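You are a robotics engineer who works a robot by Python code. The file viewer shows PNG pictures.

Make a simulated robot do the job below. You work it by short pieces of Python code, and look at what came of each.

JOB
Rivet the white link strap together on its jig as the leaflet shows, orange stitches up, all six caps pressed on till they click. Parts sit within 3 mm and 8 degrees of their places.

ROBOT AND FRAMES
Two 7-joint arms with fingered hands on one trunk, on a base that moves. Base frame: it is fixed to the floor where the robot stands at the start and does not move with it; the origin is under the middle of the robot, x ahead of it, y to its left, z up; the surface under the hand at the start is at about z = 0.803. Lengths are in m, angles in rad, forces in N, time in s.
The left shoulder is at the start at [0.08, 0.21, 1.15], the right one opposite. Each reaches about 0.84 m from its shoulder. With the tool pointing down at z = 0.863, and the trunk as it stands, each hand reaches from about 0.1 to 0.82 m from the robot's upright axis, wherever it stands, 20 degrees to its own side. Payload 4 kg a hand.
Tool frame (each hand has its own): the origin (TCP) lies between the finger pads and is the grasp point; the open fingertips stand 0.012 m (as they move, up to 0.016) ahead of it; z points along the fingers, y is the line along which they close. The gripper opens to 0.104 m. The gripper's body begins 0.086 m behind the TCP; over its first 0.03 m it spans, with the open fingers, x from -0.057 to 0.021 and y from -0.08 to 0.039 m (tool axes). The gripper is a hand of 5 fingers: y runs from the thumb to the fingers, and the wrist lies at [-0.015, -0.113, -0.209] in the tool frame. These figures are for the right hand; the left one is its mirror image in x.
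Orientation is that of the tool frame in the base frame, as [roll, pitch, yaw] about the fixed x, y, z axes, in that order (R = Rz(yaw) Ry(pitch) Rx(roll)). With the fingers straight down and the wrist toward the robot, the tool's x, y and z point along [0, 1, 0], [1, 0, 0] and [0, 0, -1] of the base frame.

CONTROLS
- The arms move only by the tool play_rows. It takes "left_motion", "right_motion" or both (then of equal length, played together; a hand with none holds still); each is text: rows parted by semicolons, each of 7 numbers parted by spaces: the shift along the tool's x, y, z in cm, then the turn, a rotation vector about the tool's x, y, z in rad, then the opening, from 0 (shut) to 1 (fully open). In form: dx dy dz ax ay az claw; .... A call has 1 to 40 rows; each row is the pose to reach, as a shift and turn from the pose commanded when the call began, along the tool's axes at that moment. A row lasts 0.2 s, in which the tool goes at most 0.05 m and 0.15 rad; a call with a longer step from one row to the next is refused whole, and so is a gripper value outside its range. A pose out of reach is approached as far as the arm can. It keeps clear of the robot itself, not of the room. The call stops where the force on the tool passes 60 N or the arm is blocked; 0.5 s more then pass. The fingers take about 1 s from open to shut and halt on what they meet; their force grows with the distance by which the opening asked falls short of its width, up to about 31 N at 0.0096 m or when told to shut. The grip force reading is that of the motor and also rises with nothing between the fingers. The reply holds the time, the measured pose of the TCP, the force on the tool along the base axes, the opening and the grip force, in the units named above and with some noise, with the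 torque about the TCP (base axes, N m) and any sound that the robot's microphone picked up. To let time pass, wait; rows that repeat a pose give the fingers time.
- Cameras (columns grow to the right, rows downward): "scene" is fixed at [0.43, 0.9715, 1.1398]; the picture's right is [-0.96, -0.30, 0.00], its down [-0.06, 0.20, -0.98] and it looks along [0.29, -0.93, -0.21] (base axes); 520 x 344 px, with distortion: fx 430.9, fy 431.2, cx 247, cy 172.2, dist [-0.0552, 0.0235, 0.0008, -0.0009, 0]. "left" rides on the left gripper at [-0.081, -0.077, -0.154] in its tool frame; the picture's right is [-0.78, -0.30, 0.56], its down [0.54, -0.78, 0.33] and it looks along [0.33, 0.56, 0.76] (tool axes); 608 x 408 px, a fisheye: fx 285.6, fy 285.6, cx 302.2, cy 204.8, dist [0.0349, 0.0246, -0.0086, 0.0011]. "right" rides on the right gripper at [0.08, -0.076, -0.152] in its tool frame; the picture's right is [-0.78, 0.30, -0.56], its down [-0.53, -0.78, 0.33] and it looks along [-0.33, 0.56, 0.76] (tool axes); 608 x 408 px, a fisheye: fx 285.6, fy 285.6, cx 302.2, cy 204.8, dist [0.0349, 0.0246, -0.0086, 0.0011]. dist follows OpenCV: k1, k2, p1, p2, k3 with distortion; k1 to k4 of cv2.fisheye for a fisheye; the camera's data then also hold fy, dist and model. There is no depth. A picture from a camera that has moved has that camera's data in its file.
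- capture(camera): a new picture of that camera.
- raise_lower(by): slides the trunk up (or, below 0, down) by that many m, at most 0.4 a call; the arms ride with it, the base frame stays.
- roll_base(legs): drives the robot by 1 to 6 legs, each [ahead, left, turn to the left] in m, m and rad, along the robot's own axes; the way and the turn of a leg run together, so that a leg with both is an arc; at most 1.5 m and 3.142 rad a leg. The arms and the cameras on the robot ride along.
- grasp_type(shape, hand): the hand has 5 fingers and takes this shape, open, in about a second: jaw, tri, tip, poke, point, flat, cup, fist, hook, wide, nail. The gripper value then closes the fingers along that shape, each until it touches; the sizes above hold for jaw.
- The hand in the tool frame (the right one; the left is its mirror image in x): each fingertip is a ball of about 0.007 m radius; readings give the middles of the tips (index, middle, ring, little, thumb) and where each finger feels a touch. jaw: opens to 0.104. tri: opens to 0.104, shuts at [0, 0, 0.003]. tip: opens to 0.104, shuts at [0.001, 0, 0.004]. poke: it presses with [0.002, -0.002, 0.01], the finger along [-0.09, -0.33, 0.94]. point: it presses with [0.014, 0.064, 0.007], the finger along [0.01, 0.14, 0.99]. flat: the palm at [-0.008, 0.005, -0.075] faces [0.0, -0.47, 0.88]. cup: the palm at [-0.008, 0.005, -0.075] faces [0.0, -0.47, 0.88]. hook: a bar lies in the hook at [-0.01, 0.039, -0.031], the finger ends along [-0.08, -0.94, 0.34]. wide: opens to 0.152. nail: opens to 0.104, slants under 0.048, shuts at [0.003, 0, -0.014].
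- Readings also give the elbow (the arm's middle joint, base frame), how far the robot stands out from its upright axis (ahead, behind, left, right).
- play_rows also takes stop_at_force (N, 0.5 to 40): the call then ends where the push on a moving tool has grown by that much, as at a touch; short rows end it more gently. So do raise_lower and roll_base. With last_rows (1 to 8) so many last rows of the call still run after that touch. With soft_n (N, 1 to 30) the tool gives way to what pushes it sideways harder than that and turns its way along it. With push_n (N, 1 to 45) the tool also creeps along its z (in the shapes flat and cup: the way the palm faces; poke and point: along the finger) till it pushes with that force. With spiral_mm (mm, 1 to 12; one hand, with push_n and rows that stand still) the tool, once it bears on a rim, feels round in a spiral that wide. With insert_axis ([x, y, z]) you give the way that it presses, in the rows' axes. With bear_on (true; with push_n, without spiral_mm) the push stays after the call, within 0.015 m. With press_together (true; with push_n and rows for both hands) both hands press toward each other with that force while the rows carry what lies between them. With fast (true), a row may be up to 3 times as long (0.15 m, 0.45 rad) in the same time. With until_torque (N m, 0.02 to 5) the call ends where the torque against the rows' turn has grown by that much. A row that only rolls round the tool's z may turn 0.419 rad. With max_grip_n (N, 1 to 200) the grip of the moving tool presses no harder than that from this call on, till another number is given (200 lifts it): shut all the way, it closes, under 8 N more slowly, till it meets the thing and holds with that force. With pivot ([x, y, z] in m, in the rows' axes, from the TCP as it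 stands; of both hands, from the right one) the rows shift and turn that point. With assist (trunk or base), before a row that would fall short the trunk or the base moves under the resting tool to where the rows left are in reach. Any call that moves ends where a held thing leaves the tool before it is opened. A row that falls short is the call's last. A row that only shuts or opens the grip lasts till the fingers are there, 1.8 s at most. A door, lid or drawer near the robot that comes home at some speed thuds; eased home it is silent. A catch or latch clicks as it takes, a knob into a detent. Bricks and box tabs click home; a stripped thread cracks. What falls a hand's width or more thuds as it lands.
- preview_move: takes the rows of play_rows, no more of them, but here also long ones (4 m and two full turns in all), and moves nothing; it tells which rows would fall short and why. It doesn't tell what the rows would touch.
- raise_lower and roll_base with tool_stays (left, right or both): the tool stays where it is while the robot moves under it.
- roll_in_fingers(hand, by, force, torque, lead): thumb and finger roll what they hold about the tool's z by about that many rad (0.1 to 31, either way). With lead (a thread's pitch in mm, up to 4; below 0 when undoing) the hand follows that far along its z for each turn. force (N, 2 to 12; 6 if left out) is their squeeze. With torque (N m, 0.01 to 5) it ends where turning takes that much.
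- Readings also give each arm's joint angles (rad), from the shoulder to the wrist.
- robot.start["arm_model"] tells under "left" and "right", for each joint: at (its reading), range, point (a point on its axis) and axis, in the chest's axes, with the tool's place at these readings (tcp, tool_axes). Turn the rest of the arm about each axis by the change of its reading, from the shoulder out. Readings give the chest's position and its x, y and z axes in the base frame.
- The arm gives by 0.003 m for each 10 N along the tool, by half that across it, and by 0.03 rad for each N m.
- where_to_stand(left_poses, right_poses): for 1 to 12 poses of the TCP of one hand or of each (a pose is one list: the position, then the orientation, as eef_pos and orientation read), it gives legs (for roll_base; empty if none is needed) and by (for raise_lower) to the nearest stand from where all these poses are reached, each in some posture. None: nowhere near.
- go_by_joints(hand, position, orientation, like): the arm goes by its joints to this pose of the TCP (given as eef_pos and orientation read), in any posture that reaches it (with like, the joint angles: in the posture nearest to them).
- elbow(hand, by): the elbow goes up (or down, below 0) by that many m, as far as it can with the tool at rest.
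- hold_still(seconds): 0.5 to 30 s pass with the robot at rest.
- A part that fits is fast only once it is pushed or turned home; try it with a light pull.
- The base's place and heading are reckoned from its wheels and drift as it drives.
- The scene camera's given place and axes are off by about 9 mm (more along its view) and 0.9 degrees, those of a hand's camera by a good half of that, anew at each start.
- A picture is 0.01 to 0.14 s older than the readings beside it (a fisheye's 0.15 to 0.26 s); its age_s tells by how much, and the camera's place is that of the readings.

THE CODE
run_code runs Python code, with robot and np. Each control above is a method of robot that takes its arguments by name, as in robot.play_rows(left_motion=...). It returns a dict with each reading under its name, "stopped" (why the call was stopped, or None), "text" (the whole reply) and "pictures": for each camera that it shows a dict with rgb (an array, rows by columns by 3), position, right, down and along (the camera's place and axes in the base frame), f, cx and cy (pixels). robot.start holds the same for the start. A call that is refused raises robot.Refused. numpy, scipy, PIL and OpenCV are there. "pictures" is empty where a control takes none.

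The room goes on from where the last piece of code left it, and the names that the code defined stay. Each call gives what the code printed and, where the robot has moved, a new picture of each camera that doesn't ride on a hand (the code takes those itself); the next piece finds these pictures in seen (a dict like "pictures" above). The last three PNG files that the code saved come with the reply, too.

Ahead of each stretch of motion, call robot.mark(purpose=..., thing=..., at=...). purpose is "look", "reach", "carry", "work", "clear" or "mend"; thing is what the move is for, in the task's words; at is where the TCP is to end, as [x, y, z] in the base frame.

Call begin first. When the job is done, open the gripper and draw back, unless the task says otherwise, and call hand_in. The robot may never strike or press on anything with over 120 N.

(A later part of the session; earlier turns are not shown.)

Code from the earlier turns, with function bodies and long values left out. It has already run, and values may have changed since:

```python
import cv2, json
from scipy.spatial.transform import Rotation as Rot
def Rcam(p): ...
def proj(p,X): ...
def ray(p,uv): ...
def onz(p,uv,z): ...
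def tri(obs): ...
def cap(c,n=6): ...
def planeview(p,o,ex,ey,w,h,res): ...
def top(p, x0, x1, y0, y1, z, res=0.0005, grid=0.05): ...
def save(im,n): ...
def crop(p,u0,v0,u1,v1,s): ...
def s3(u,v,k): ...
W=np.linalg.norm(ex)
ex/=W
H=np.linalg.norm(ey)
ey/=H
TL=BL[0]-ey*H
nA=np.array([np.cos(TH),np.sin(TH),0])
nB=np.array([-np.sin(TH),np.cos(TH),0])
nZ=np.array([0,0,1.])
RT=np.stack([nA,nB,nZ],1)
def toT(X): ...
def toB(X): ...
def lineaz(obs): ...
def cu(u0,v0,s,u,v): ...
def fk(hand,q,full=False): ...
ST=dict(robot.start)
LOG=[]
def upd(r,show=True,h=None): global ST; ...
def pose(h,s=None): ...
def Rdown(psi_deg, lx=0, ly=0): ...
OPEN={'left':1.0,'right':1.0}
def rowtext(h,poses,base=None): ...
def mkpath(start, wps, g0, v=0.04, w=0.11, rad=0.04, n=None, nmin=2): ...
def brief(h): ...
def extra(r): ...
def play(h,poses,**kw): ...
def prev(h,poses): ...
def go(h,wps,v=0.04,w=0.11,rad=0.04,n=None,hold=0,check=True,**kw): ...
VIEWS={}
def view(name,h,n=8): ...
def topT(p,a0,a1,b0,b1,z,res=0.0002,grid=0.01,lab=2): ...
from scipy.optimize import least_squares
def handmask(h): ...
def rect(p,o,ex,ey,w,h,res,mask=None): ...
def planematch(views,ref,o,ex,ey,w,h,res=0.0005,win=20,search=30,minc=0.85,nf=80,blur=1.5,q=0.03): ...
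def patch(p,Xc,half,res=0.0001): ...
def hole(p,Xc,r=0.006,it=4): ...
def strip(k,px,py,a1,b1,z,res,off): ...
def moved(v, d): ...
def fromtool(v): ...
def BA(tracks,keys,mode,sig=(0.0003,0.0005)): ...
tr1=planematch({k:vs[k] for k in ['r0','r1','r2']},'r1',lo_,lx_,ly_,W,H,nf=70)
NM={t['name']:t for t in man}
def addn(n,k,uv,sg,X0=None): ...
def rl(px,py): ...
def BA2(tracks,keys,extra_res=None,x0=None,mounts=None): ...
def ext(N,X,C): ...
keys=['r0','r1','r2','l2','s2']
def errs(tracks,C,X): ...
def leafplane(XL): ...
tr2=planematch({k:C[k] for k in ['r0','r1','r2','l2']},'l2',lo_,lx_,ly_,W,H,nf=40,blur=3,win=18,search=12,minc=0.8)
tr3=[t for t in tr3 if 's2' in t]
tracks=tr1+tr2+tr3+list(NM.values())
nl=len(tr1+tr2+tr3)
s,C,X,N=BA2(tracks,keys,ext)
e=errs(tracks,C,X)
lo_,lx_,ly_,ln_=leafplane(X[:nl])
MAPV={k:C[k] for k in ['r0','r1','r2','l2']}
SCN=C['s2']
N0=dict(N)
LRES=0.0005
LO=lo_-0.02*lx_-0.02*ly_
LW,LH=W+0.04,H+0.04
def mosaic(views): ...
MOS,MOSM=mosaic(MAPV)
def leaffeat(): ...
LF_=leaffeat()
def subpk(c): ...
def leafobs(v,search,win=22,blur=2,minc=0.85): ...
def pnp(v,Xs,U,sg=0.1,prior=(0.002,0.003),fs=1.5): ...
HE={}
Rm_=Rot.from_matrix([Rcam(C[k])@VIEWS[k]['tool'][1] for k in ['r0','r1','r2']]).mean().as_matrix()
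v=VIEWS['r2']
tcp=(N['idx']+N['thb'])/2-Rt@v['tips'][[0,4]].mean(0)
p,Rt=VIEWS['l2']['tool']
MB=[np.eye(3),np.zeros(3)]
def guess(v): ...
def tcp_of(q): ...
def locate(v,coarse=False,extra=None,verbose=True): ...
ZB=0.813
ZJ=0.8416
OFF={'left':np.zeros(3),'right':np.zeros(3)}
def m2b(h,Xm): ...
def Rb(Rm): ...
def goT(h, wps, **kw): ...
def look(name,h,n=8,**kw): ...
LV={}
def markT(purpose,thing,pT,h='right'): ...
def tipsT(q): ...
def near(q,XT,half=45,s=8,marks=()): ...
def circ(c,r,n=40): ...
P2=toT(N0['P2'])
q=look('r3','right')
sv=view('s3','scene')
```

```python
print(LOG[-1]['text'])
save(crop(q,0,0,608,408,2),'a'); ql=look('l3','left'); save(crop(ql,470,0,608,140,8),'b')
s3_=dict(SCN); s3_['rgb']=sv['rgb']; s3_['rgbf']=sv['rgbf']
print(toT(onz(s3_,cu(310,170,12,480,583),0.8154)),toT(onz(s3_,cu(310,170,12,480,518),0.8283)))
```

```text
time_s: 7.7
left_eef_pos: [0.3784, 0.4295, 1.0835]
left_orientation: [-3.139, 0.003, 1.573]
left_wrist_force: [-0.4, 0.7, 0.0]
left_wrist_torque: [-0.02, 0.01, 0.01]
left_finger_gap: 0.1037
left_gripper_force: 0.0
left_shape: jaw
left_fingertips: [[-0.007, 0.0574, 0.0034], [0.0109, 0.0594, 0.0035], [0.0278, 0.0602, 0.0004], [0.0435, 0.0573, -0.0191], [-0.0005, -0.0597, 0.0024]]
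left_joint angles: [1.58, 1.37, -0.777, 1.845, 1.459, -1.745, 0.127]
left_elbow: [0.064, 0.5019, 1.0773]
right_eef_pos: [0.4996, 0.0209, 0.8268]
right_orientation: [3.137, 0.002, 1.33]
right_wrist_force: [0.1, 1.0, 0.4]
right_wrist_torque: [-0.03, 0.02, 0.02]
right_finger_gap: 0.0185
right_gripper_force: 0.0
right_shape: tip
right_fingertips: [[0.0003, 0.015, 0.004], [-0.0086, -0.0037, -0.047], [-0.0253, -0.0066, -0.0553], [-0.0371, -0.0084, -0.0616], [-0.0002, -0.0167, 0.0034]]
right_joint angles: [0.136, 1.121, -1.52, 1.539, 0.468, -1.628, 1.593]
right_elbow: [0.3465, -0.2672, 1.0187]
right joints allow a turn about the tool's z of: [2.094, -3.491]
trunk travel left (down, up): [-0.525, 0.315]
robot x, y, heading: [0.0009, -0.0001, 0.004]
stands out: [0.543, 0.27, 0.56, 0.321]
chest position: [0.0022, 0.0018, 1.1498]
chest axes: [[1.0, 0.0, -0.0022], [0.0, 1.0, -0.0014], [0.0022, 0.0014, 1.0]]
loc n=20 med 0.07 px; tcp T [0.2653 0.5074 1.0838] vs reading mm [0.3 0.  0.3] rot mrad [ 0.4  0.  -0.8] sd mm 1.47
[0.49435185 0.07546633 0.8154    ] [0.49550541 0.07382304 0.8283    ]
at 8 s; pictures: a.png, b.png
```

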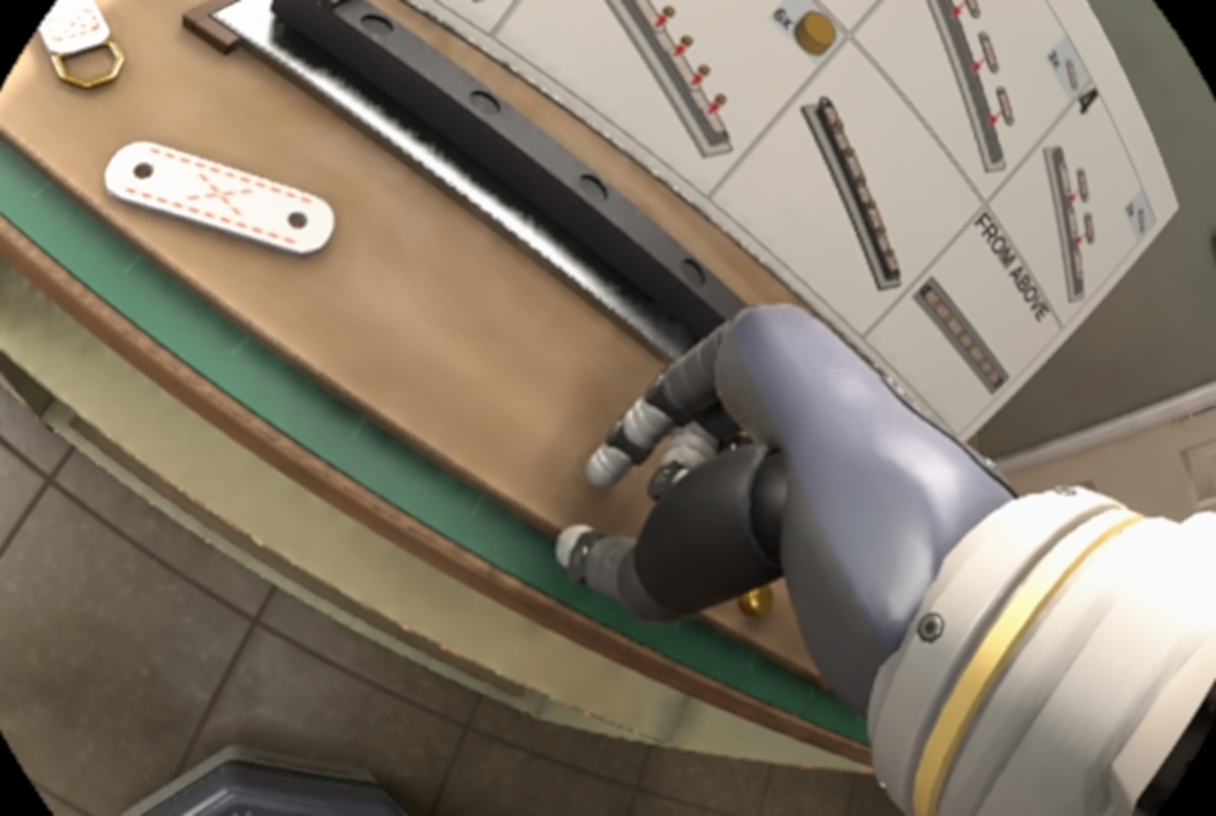

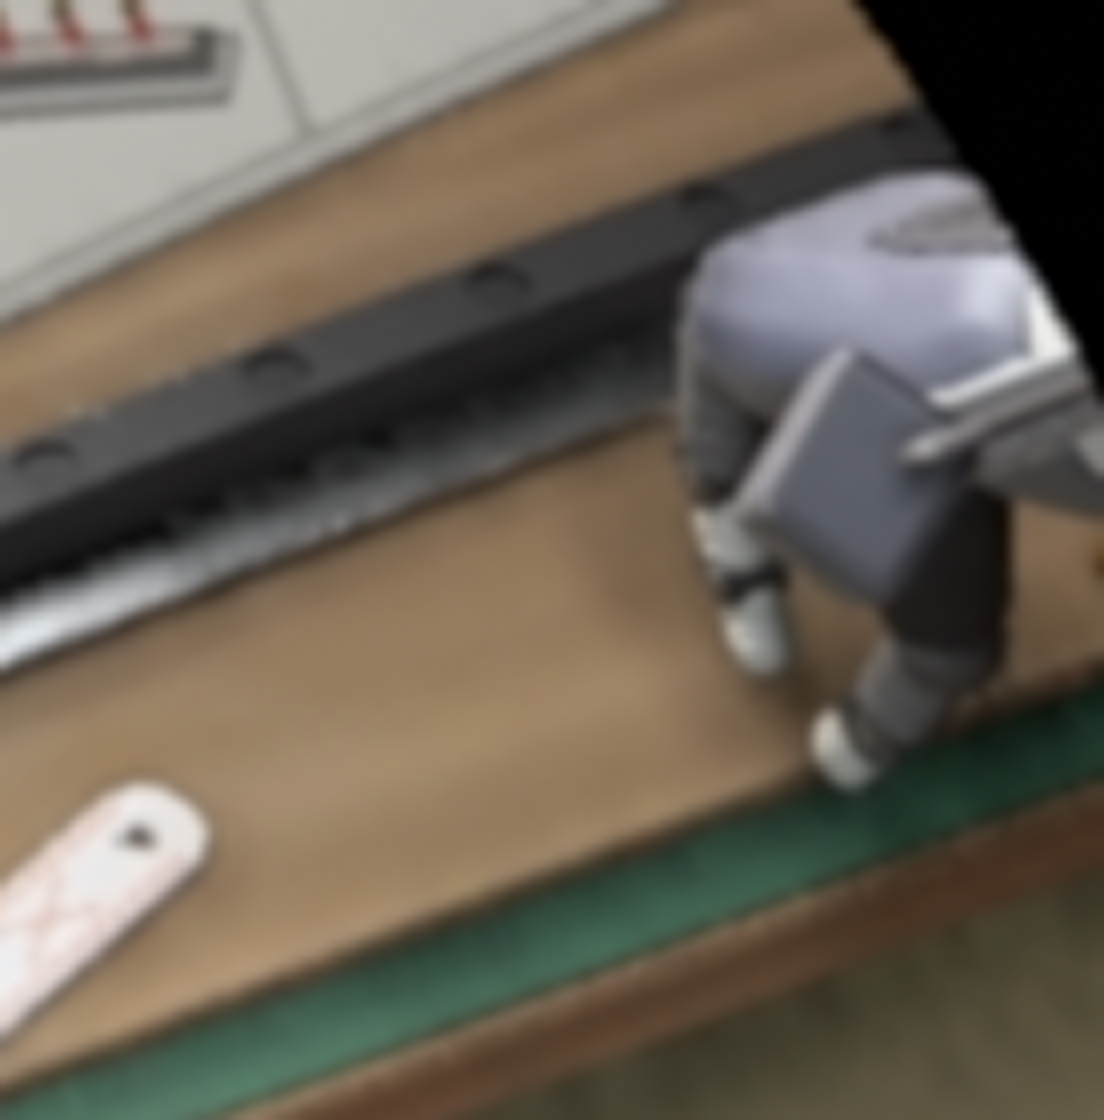

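```python
markT('mend','first post',[0.4945,0.0755,0.8283])
goT('right',[([0.482,0.135,0.862],Rdown(0),0.17),([0.4945,0.0755,0.862],None,0.17)],v=0.025,rad=0.02)
q=look('r4','right'); print(tipsT(q))
save(near(q,[0.494,0.075,0.82],marks=[circ([0.4945,0.0755,0.816],0.0068),circ([0.529,0.086,0.816],0.0068),tipsT(q)],half=60),'a')
sv=view('s4','scene'); save(crop(sv,310,170,400,250,12),'b')
```

```text
> right joints allow a turn about the tool's z of: [1.745, -4.014]
right T [0.4944 0.0752 0.8621] F [0.8, 0.4, -0.4] gap 0.0191 grip 0.1 q [0.367, 1.159, -1.518, 1.731, 0.515, -1.658, 1.503] t 9.5 chest z 1.1502
loc n=63 med 0.06 px; tcp T [0.4958 0.0747 0.8629] vs reading mm [ 1.3 -0.5  0.8] rot mrad [-2.9  1.2 -1.2] sd mm 0.24
[[0.51207073 0.07485364 0.85806642]
 [0.47906605 0.07452594 0.8594535 ]]
crop origin 208 202 scale 8
at 10 s; pictures: scene, a.png, b.png
```

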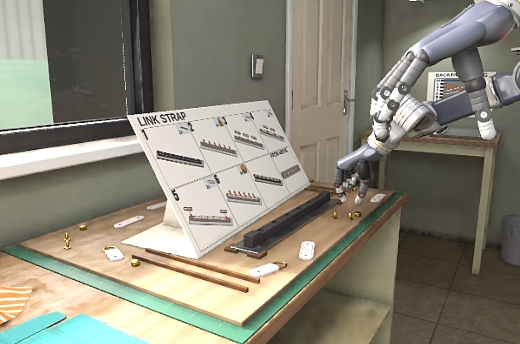

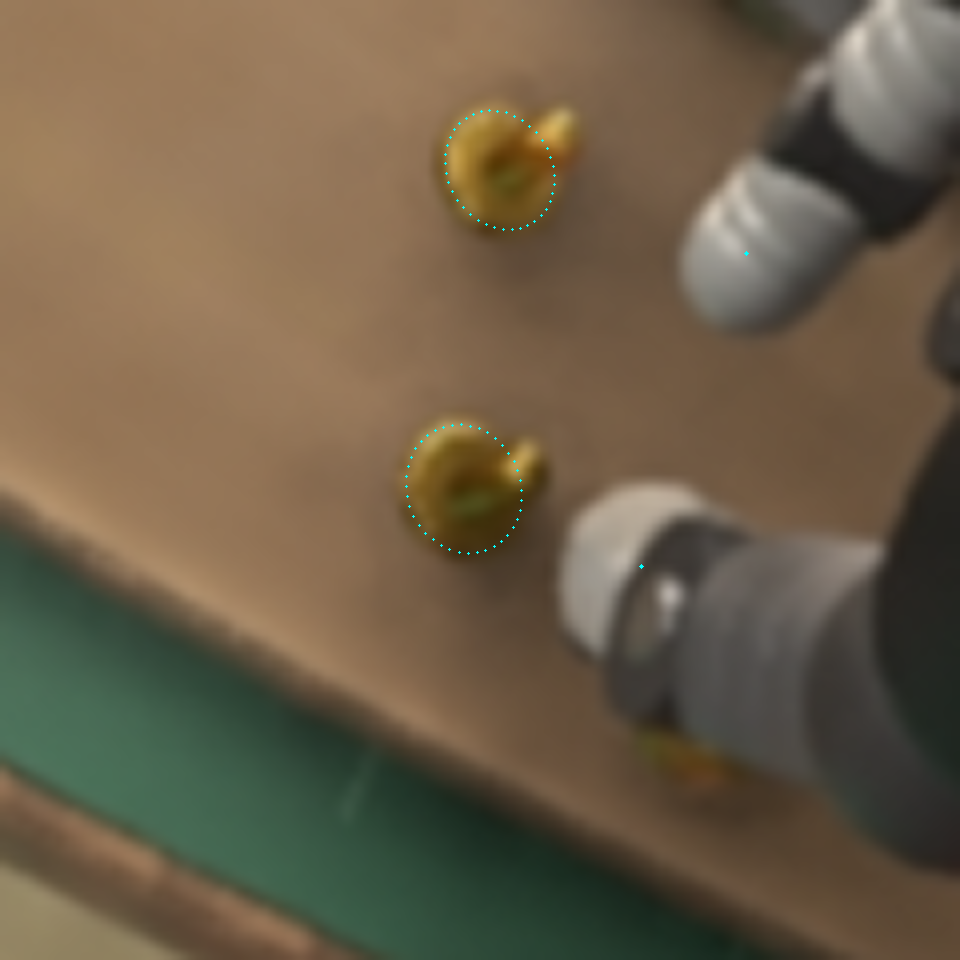

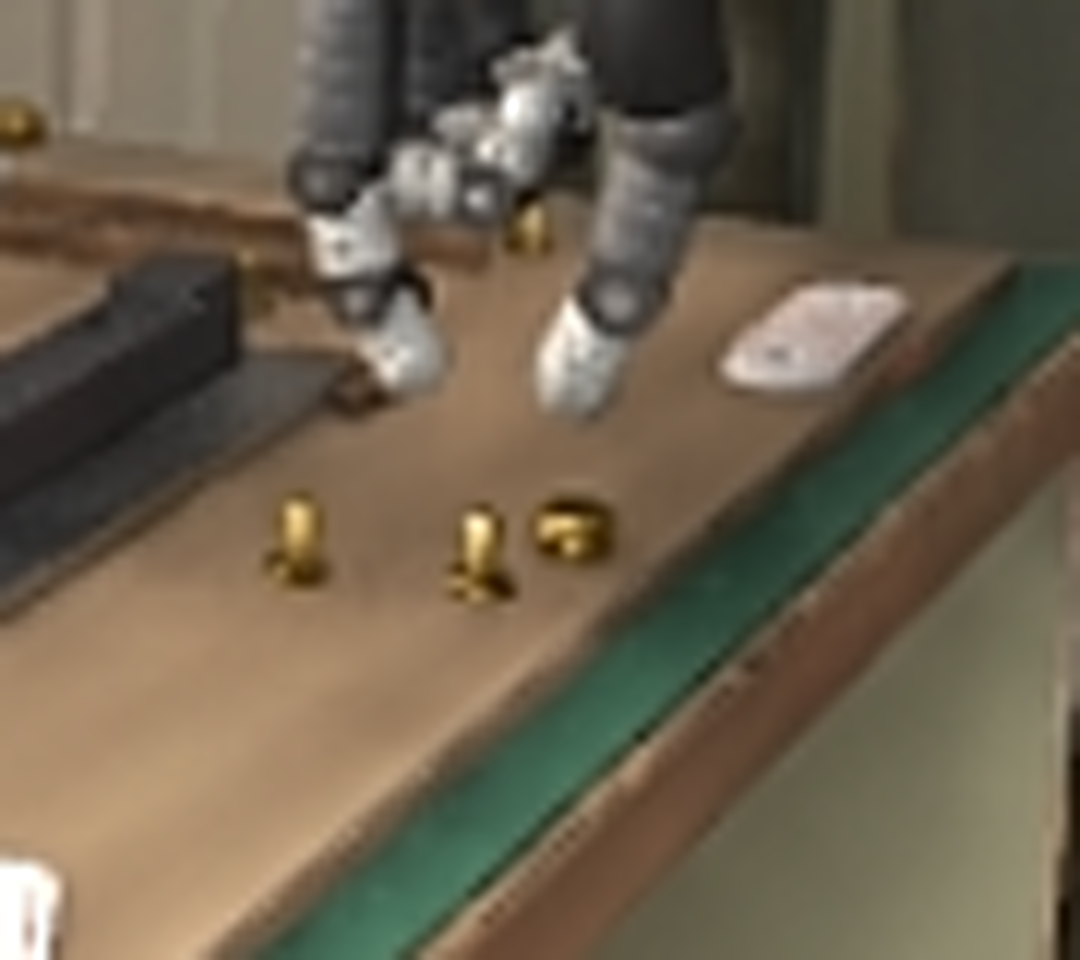

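```python
def brass(rgb):
    g=rgb[...,1]+1; return np.clip((0.66-rgb[...,2]/g)/(0.66-0.30),0,1)
SS=8
def sil(q,base,axis,prof,u0,v0,n,psf=0.8):
    axis=axis/np.linalg.norm(axis); e1=np.cross(axis,[1,0,0]); e1/=np.linalg.norm(e1); e2=np.cross(axis,e1)
    t=np.linspace(0,2*np.pi,32,endpoint=False); ring=np.cos(t)[:,None]*e1+np.sin(t)[:,None]*e2
    pts=np.array([base+axis*z+ring*r for z,r in prof]); uv=(proj(q,pts)-[u0,v0]+.5)*SS-.5
    im=np.zeros((n*SS,n*SS),np.uint8)
    for i in range(len(prof)-1):
        if prof[i][0]==prof[i+1][0]: continue
        hull=cv2.convexHull(np.round(uv[i:i+2].reshape(-1,2)*64).astype(np.int32)); cv2.fillConvexPoly(im,hull,255,cv2.LINE_AA,6)
    return cv2.GaussianBlur(cv2.resize(im.astype(np.float32)/255,(n,n),interpolation=cv2.INTER_AREA),(0,0),psf)
def postprof(rh=0.007,th=0.003,rs=0.003,hh=0.017,tp=0.003): return [(0,rh),(th,rh),(th,rs),(hh-tp,rs),(hh-tp*0.3,rs*0.72),(hh,rs*0.2)]
def fitsil(qs,XT,prof,free=None,half=20,show=False,valid=None):
    qs=qs if isinstance(qs,list) else [qs]; X0=toB(XT); D=[]
    for q in qs:
        u=proj(q,X0+[0,0,0.006]); u0,v0=int(u[0])-half,int(u[1])-half; rgb=q['rgbf'][v0:v0+2*half,u0:u0+2*half]
        ob=brass(rgb); w=np.ones_like(ob)
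        m=sil(q,X0,nZ,prof(*free) if free is not None else prof,u0,v0,2*half); w*=cv2.dilate((m>0.2).astype(np.uint8),np.ones((9,9),np.uint8))
        gray=(rgb[...,2]/(rgb[...,1]+1)>0.86); w*=1-cv2.dilate(gray.astype(np.uint8),np.ones((3,3),np.uint8))
        D.append((q,u0,v0,ob,w))
    def f(x):
        pr=prof(*(np.array(free)+x[2:]*1e-3)) if free is not None else prof
        return np.concatenate([((sil(q,X0+(x[0]*nA+x[1]*nB)*1e-3,nZ,pr,u0,v0,2*half)-ob)*w).ravel() for q,u0,v0,ob,w in D])
    x=np.zeros(2+(len(free) if free is not None else 0))
    for it in range(8):
        r=f(x); J=np.stack([(f(x+0.15*e)-f(x-0.15*e))/0.3 for e in np.eye(len(x))],1); x=x-np.linalg.solve(J.T@J+0.05*np.eye(len(x)),J.T@r)
    out=np.array(XT)+np.r_[x[:2]*1e-3,0]
    if show:
        r=f(x).reshape(len(D),2*half,2*half); save(cv2.resize(np.clip(np.vstack([np.hstack([d[3],d[3]*d[4]+rr,rr+.5]) for d,rr in zip(D,r)])*255,0,255).astype(np.uint8),None,fx=6,fy=6,interpolation=cv2.INTER_NEAREST),'fit')
    return (out,np.array(free)+x[2:]*1e-3) if free is not None else out
LV['r2']=locate(VIEWS['r2'],verbose=False); LV['r1']=locate(VIEWS['r1'],verbose=False); LV['r0']=locate(VIEWS['r0'],verbose=False)
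print(fitsil([LV['r4'],LV['r2'],LV['r1']],[0.529,0.086,ZB],postprof,free=[0.007,0.003,0.003,0.017],show=True))
print(fitsil([LV['r4']],[0.4945,0.0755,ZB],postprof,free=[0.007,0.003,0.003,0.017]))
print(fitsil([LV['r4']],[0.4945,0.0755,ZB],postprof()))
```

```text
(array([0.52892734, 0.08525825, 0.813     ]), array([0.0055943 , 0.00358841, 0.0024506 , 0.01557978]))
(array([0.49490483, 0.07403963, 0.813     ]), array([0.00627383, 0.00198607, 0.00236739, 0.01536498]))
[0.49473714 0.0743861  0.813     ]
at 10 s; pictures: fit.png
```

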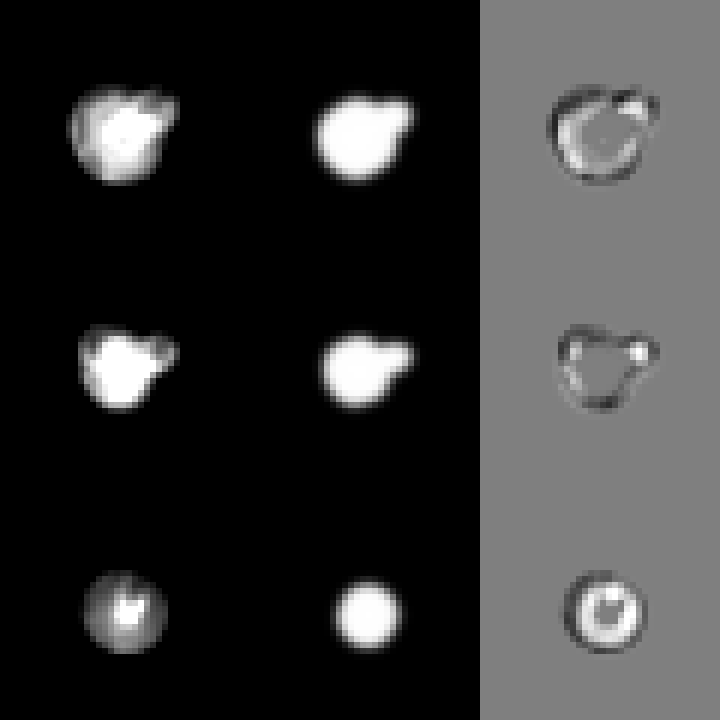

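```python
def brass(rgb):
    R_,G_,B_=rgb[...,0],rgb[...,1],rgb[...,2]
    h=(G_-B_)/np.maximum(R_-B_,8); h0=np.clip(np.median(h),0.40,0.55)
    y=(G_-B_)-h0*(R_-B_); y=y/(G_+60)
    return np.clip(y/0.085,0,1)
print(fitsil([LV['r4'],LV['r2'],LV['r1']],[0.529,0.086,ZB],postprof,free=[0.007,0.003,0.003,0.017],show=True))
print(fitsil([LV['r4']],[0.4945,0.0755,ZB],postprof,free=[0.007,0.003,0.003,0.017]))
X=fitsil([LV['r4']],[0.4945,0.0755,ZB],postprof()); print(X)
def postmarks(X): return [circ(np.array(X)+[0,0,0.003],0.007),circ(np.array(X)+[0,0,0.0],0.007),circ(np.array(X)+[0,0,0.014],0.003,20),np.array(X)+[0,0,0.017]]
save(near(LV['r4'],[0.494,0.075,0.82],marks=postmarks(X),half=22,s=24),'a')
```

```text
(array([0.53016806, 0.0856351 , 0.813     ]), array([0.007483  , 0.00020796, 0.00230149, 0.01758333]))
(array([0.49577254, 0.07443735, 0.813     ]), array([ 0.0073959 , -0.00026533,  0.00326693,  0.01494676]))
[0.49522115 0.07499419 0.813     ]
crop origin 246 240 scale 24
at 10 s; pictures: fit.png, a.png
```

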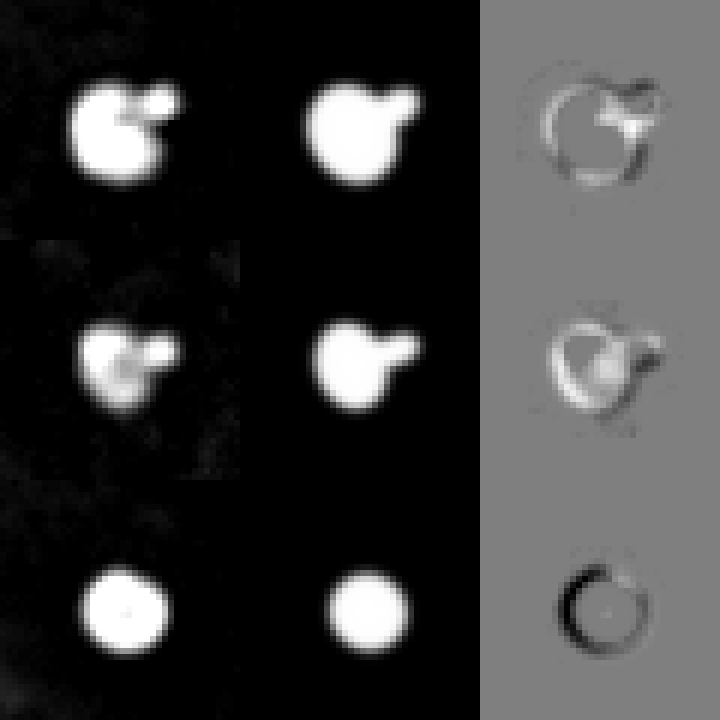

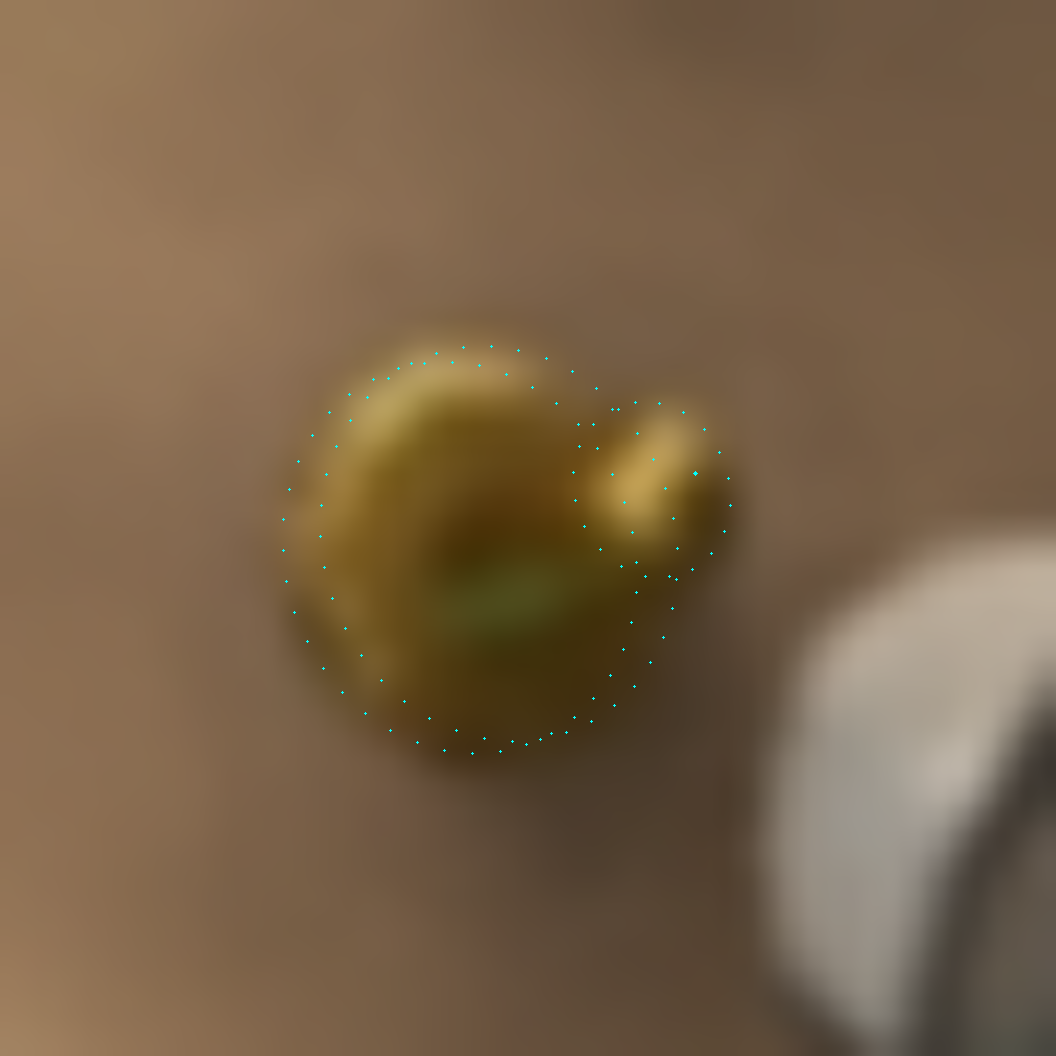

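```python
P2=np.array([0.495,0.075,ZB]); markT('reach','first post',[P2[0],P2[1],0.8283])
goT('right',[([P2[0]+0.0003,P2[1],0.8283],Rdown(0),0.17)],v=0.012)
q=look('r5','right'); print(tipsT(q),q['tips'][[0,4]])
save(near(q,[P2[0],P2[1],0.82],marks=postmarks(P2)+[tipsT(q)],half=36,s=12),'a')
sv=view('s5','scene'); save(crop(sv,320,190,380,245,16),'b')
```

```text
> right joints allow a turn about the tool's z of: [1.745, -3.84]
right T [0.4941 0.0761 0.8253] F [0.0, 0.7, 0.2] gap 0.0191 grip 0.1 q [0.374, 1.11, -1.581, 1.686, 0.475, -1.588, 1.527] t 11.1 chest z 1.1475
loc n=57 med 0.08 px; tcp T [0.4952 0.0753 0.828 ] vs reading mm [ 1.1 -0.7  2.7] rot mrad [-1.   1.  -1.2] sd mm 0.25
[[0.51144241 0.07539818 0.82290933]
 [0.47845988 0.07513767 0.82475997]] [[ 0.0001  0.0163  0.0049]
 [-0.0002 -0.0167  0.0034]]
crop origin 255 217 scale 12
at 11 s; pictures: scene, a.png, b.png
```

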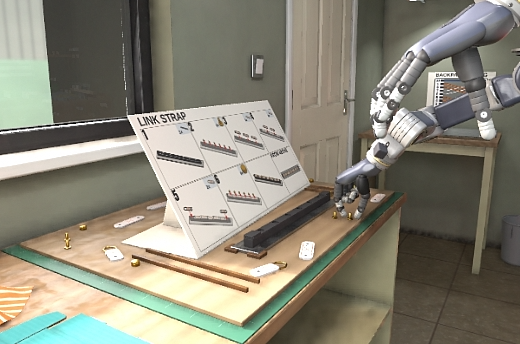

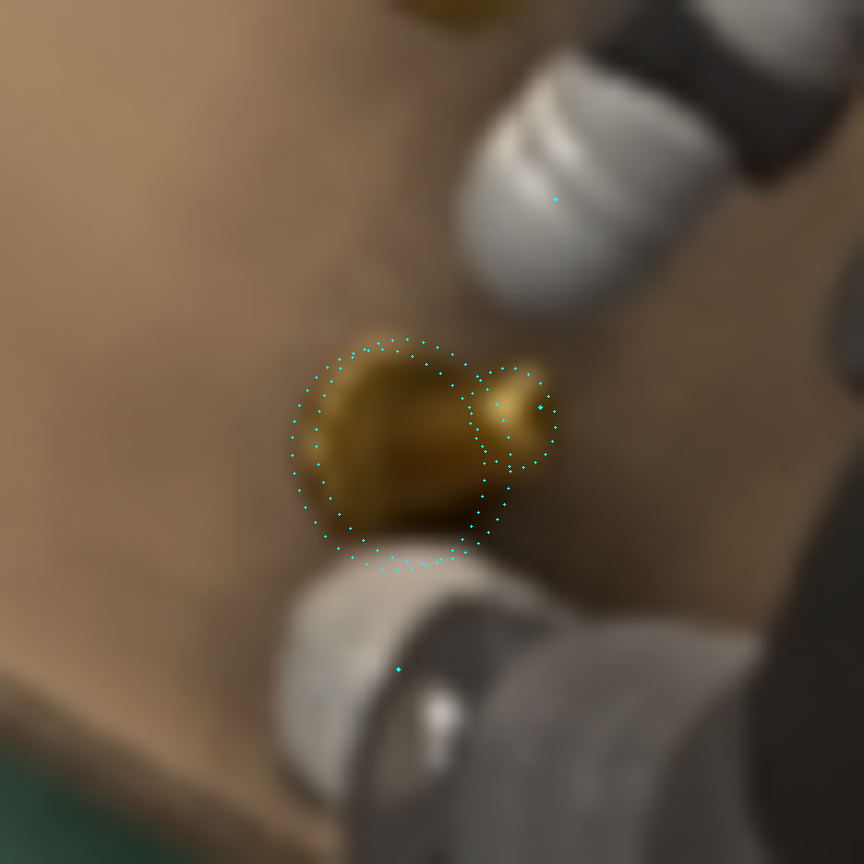

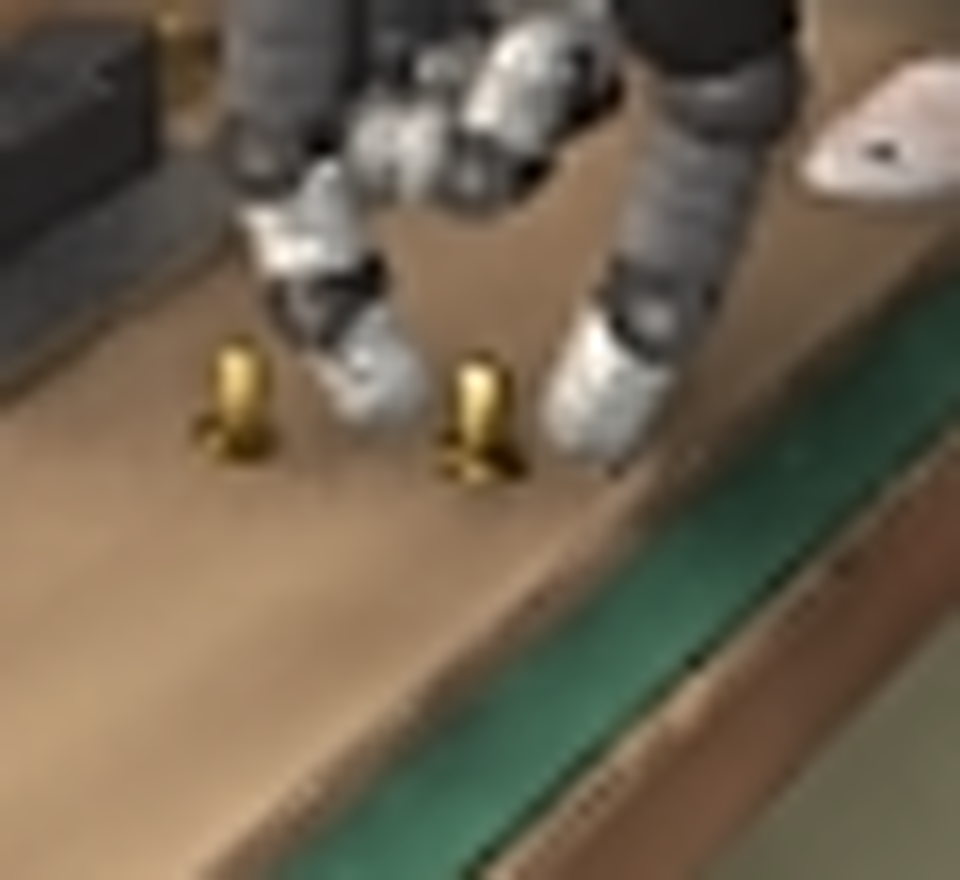

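```python
def grip(h,g,n=1,**kw):
    r=robot.play_rows(**{h+'_motion':'; '.join(['0 0 0 0 0 0 %.3f'%g]*n)},**kw); upd(r,False); OPEN[h]=g; extra(r); brief(h); print(np.array(ST[h+'_fingertips'])[[0,4]].tolist()); return r
r=grip('right',0,max_grip_n=5)
q=look('r6','right'); print(tipsT(q))
save(near(q,[P2[0],P2[1],0.82],marks=postmarks(P2)+[tipsT(q)],half=36,s=12),'a')
sv=view('s6','scene'); save(crop(sv,320,190,380,245,16),'b')
```

```text
> left_mean force: [-0.05, 0.18, -0.07]
  > right_mean force: [0.12, 0.06, 0.21]
  > right_touch: [[0.0005, 0.002, 0.0049], -, -, -, [-0.0002, -0.0047, 0.0033]]
  > right joints allow a turn about the tool's z of: [1.745, -3.84]
right T [0.494  0.0759 0.8255] F [0.3, -0.4, 1.1] gap 0.001 grip 4.9 q [0.374, 1.11, -1.581, 1.686, 0.475, -1.588, 1.527] t 12.6 chest z 1.1475
[[0.0015, 0.0075, 0.004], [-0.0002, -0.009, 0.0027]]
loc n=57 med 0.06 px; tcp T [0.4949 0.0753 0.8275] vs reading mm [ 0.9 -0.6  2. ] rot mrad [-1.   1.2 -0.4] sd mm 0.24
[[0.50237658 0.07684251 0.8233849 ]
 [0.48589089 0.07514998 0.82486378]]
crop origin 256 216 scale 12
at 13 s; pictures: scene, a.png, b.png
```

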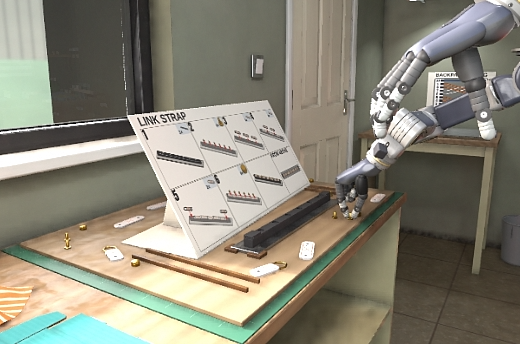

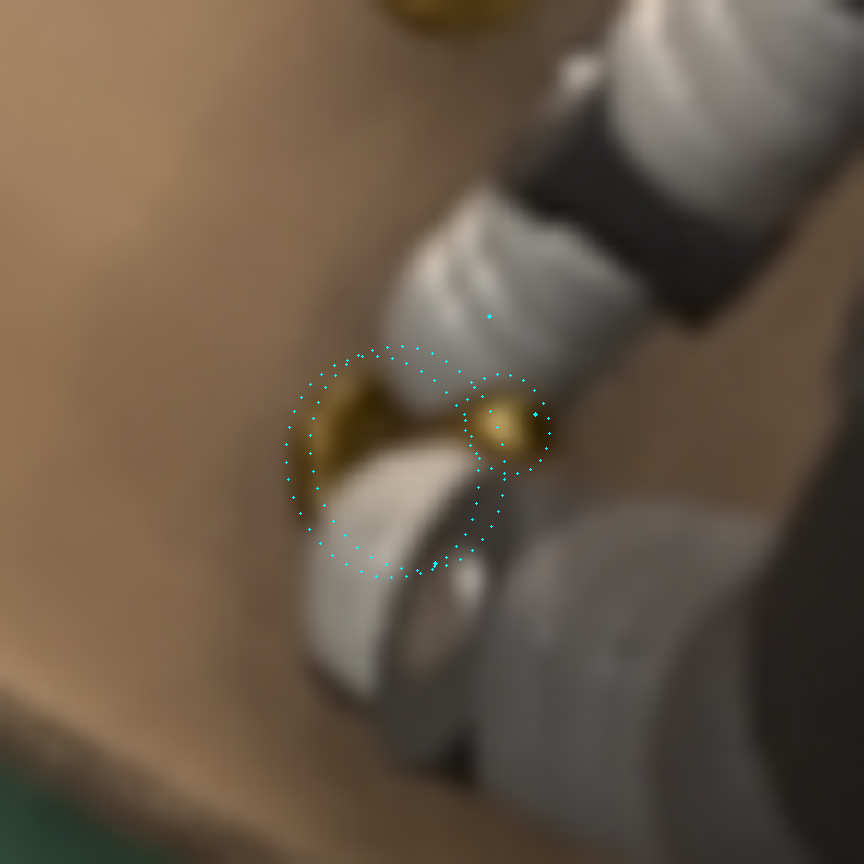

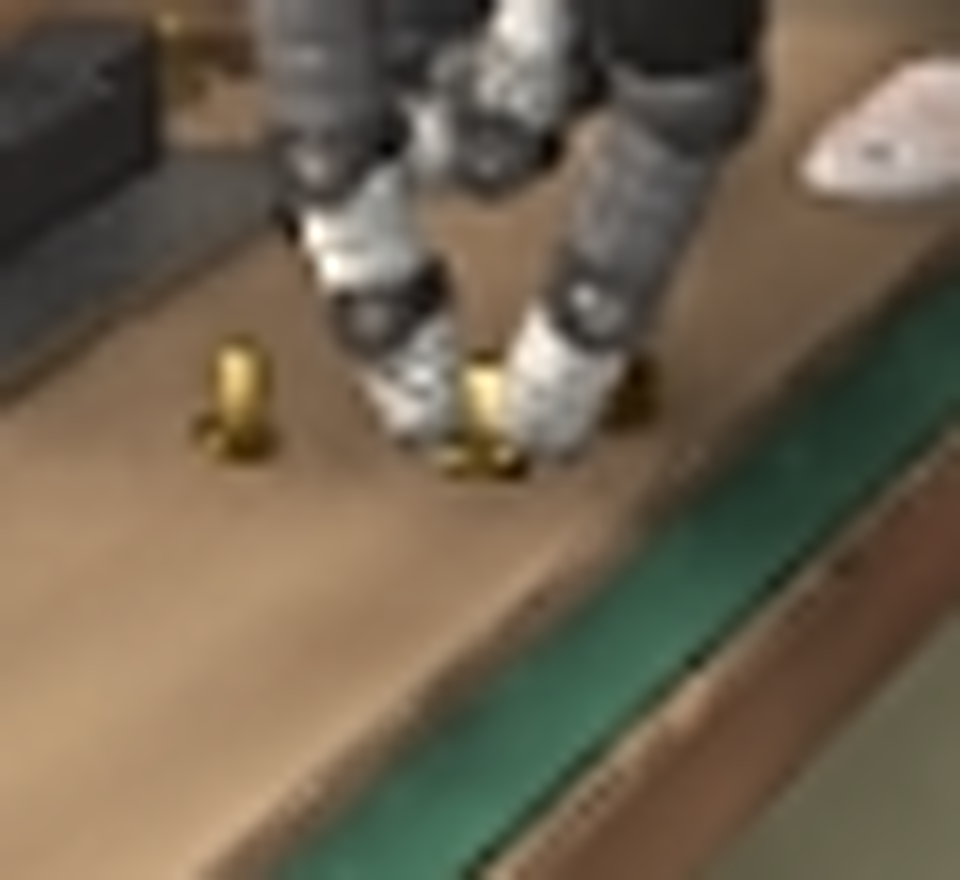

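```python
SK=np.array([toT(N0['s%d'%i]) for i in range(1,7)])
def tile(q,XT,half=0.013,res=0.0001,rs=(0.0075,),gain=None):
    im,X=patch(q,toB(XT),half,res)
    if gain: im=(im-np.percentile(im,1))/(np.percentile(im,gain)-np.percentile(im,1))*230
    im=np.clip(im,0,255).astype(np.uint8).copy(); c=im.shape[0]//2
    for r in rs:
        for t in np.linspace(0,2*np.pi,24,endpoint=False): cv2.circle(im,(int(round(c+r/res*np.cos(t))),int(round(c+r/res*np.sin(t)))),1,(255,0,0),-1)
    cv2.drawMarker(im,(c,c),(255,0,0),0,7,1); return im
save(np.vstack([np.hstack([tile(LV[k],SK[i],half=0.012,gain=70) for i in range(6)]) for k in ['r1','r2','r3','r4']]),'a')
```

```text
at 13 s; pictures: a.png
```

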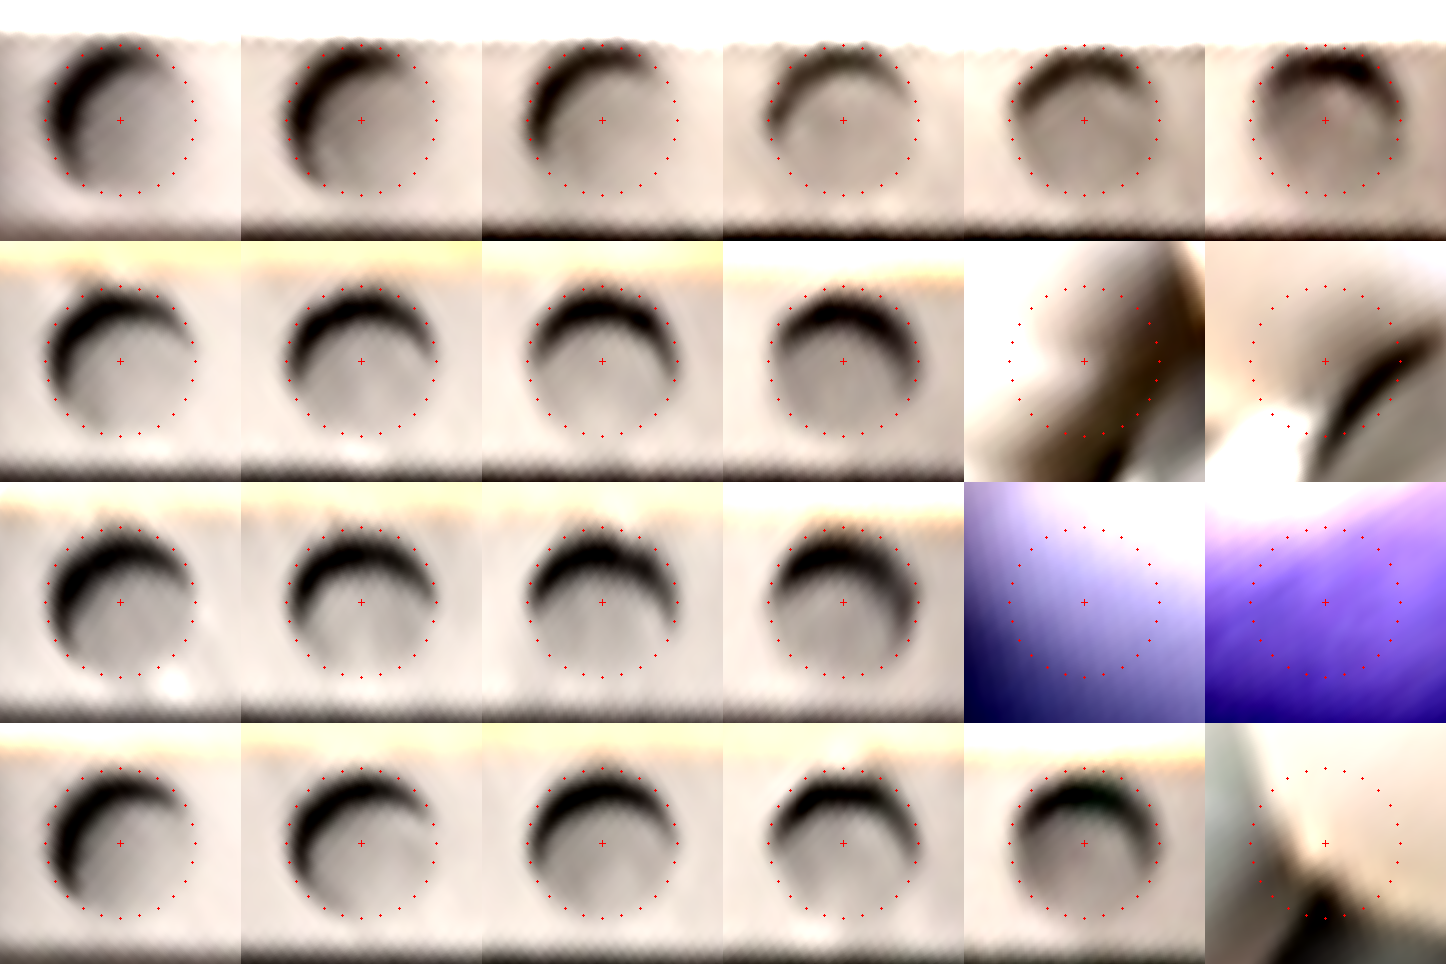

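```python
SK[:,0]-=0.0007
PSI=-1.0
def inhand(q,XT): p,Rt=q['tcp']; return Rt.T@(toB(XT)-p)
HP=inhand(LV['r6'],P2+[-0.0007,-0.0003,0]); print(HP)
def tcp_for(XT,Rm,HP): return np.array(XT)-toT(Rm@HP)
t=tcp_for([SK[2,0],SK[2,1],ZJ+0.004],Rdown(0),HP); p0=toT(LV['r6']['tcp'][0])
markT('carry','first post to recess 3',t-[0,0,0.007])
goT('right',[(p0+[0,0,0.05],Rdown(0),0),(t+[0,0,0.022],None,0),(t,None,0)],v=0.03,rad=0.025)
q=look('r7','right'); X=toT(q['tcp'][0]+q['tcp'][1]@HP); print('post base',X,SK[2])
save(near(q,X+[0,0,0.004],marks=postmarks(X)+[circ(SK[2],0.0075)],half=36,s=14),'a')
sv=view('s7','scene'); save(crop(sv,250,185,320,245,16),'b')
save(crop(q,0,0,608,408,2),'c')
```

```text
[-0.00063536 -0.00046372  0.01447316]
  > right_touch: [[0.001, 0.0026, 0.0046], -, -, -, [-0.0003, -0.0038, 0.0031]]
  > right joints allow a turn about the tool's z of: [0.698, -1.92]
right T [0.6002 0.1962 0.8592] F [0.6, 0.2, 0.2] gap 0.0016 grip 4.8 q [-0.089, 1.307, -1.382, 0.939, 0.623, -1.374, 1.312] t 15.2 chest z 1.1479
loc n=56 med 0.06 px; tcp T [0.6003 0.1957 0.8605] vs reading mm [ 0.1 -0.5  1.3] rot mrad [-1.1  1.8  1.6] sd mm 0.11
post base [0.59982766 0.19500168 0.84603325] [0.59974795 0.19605212 0.84164755]
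crop origin 254 218 scale 14
at 15 s; pictures: scene, a.png, b.png, c.png
```

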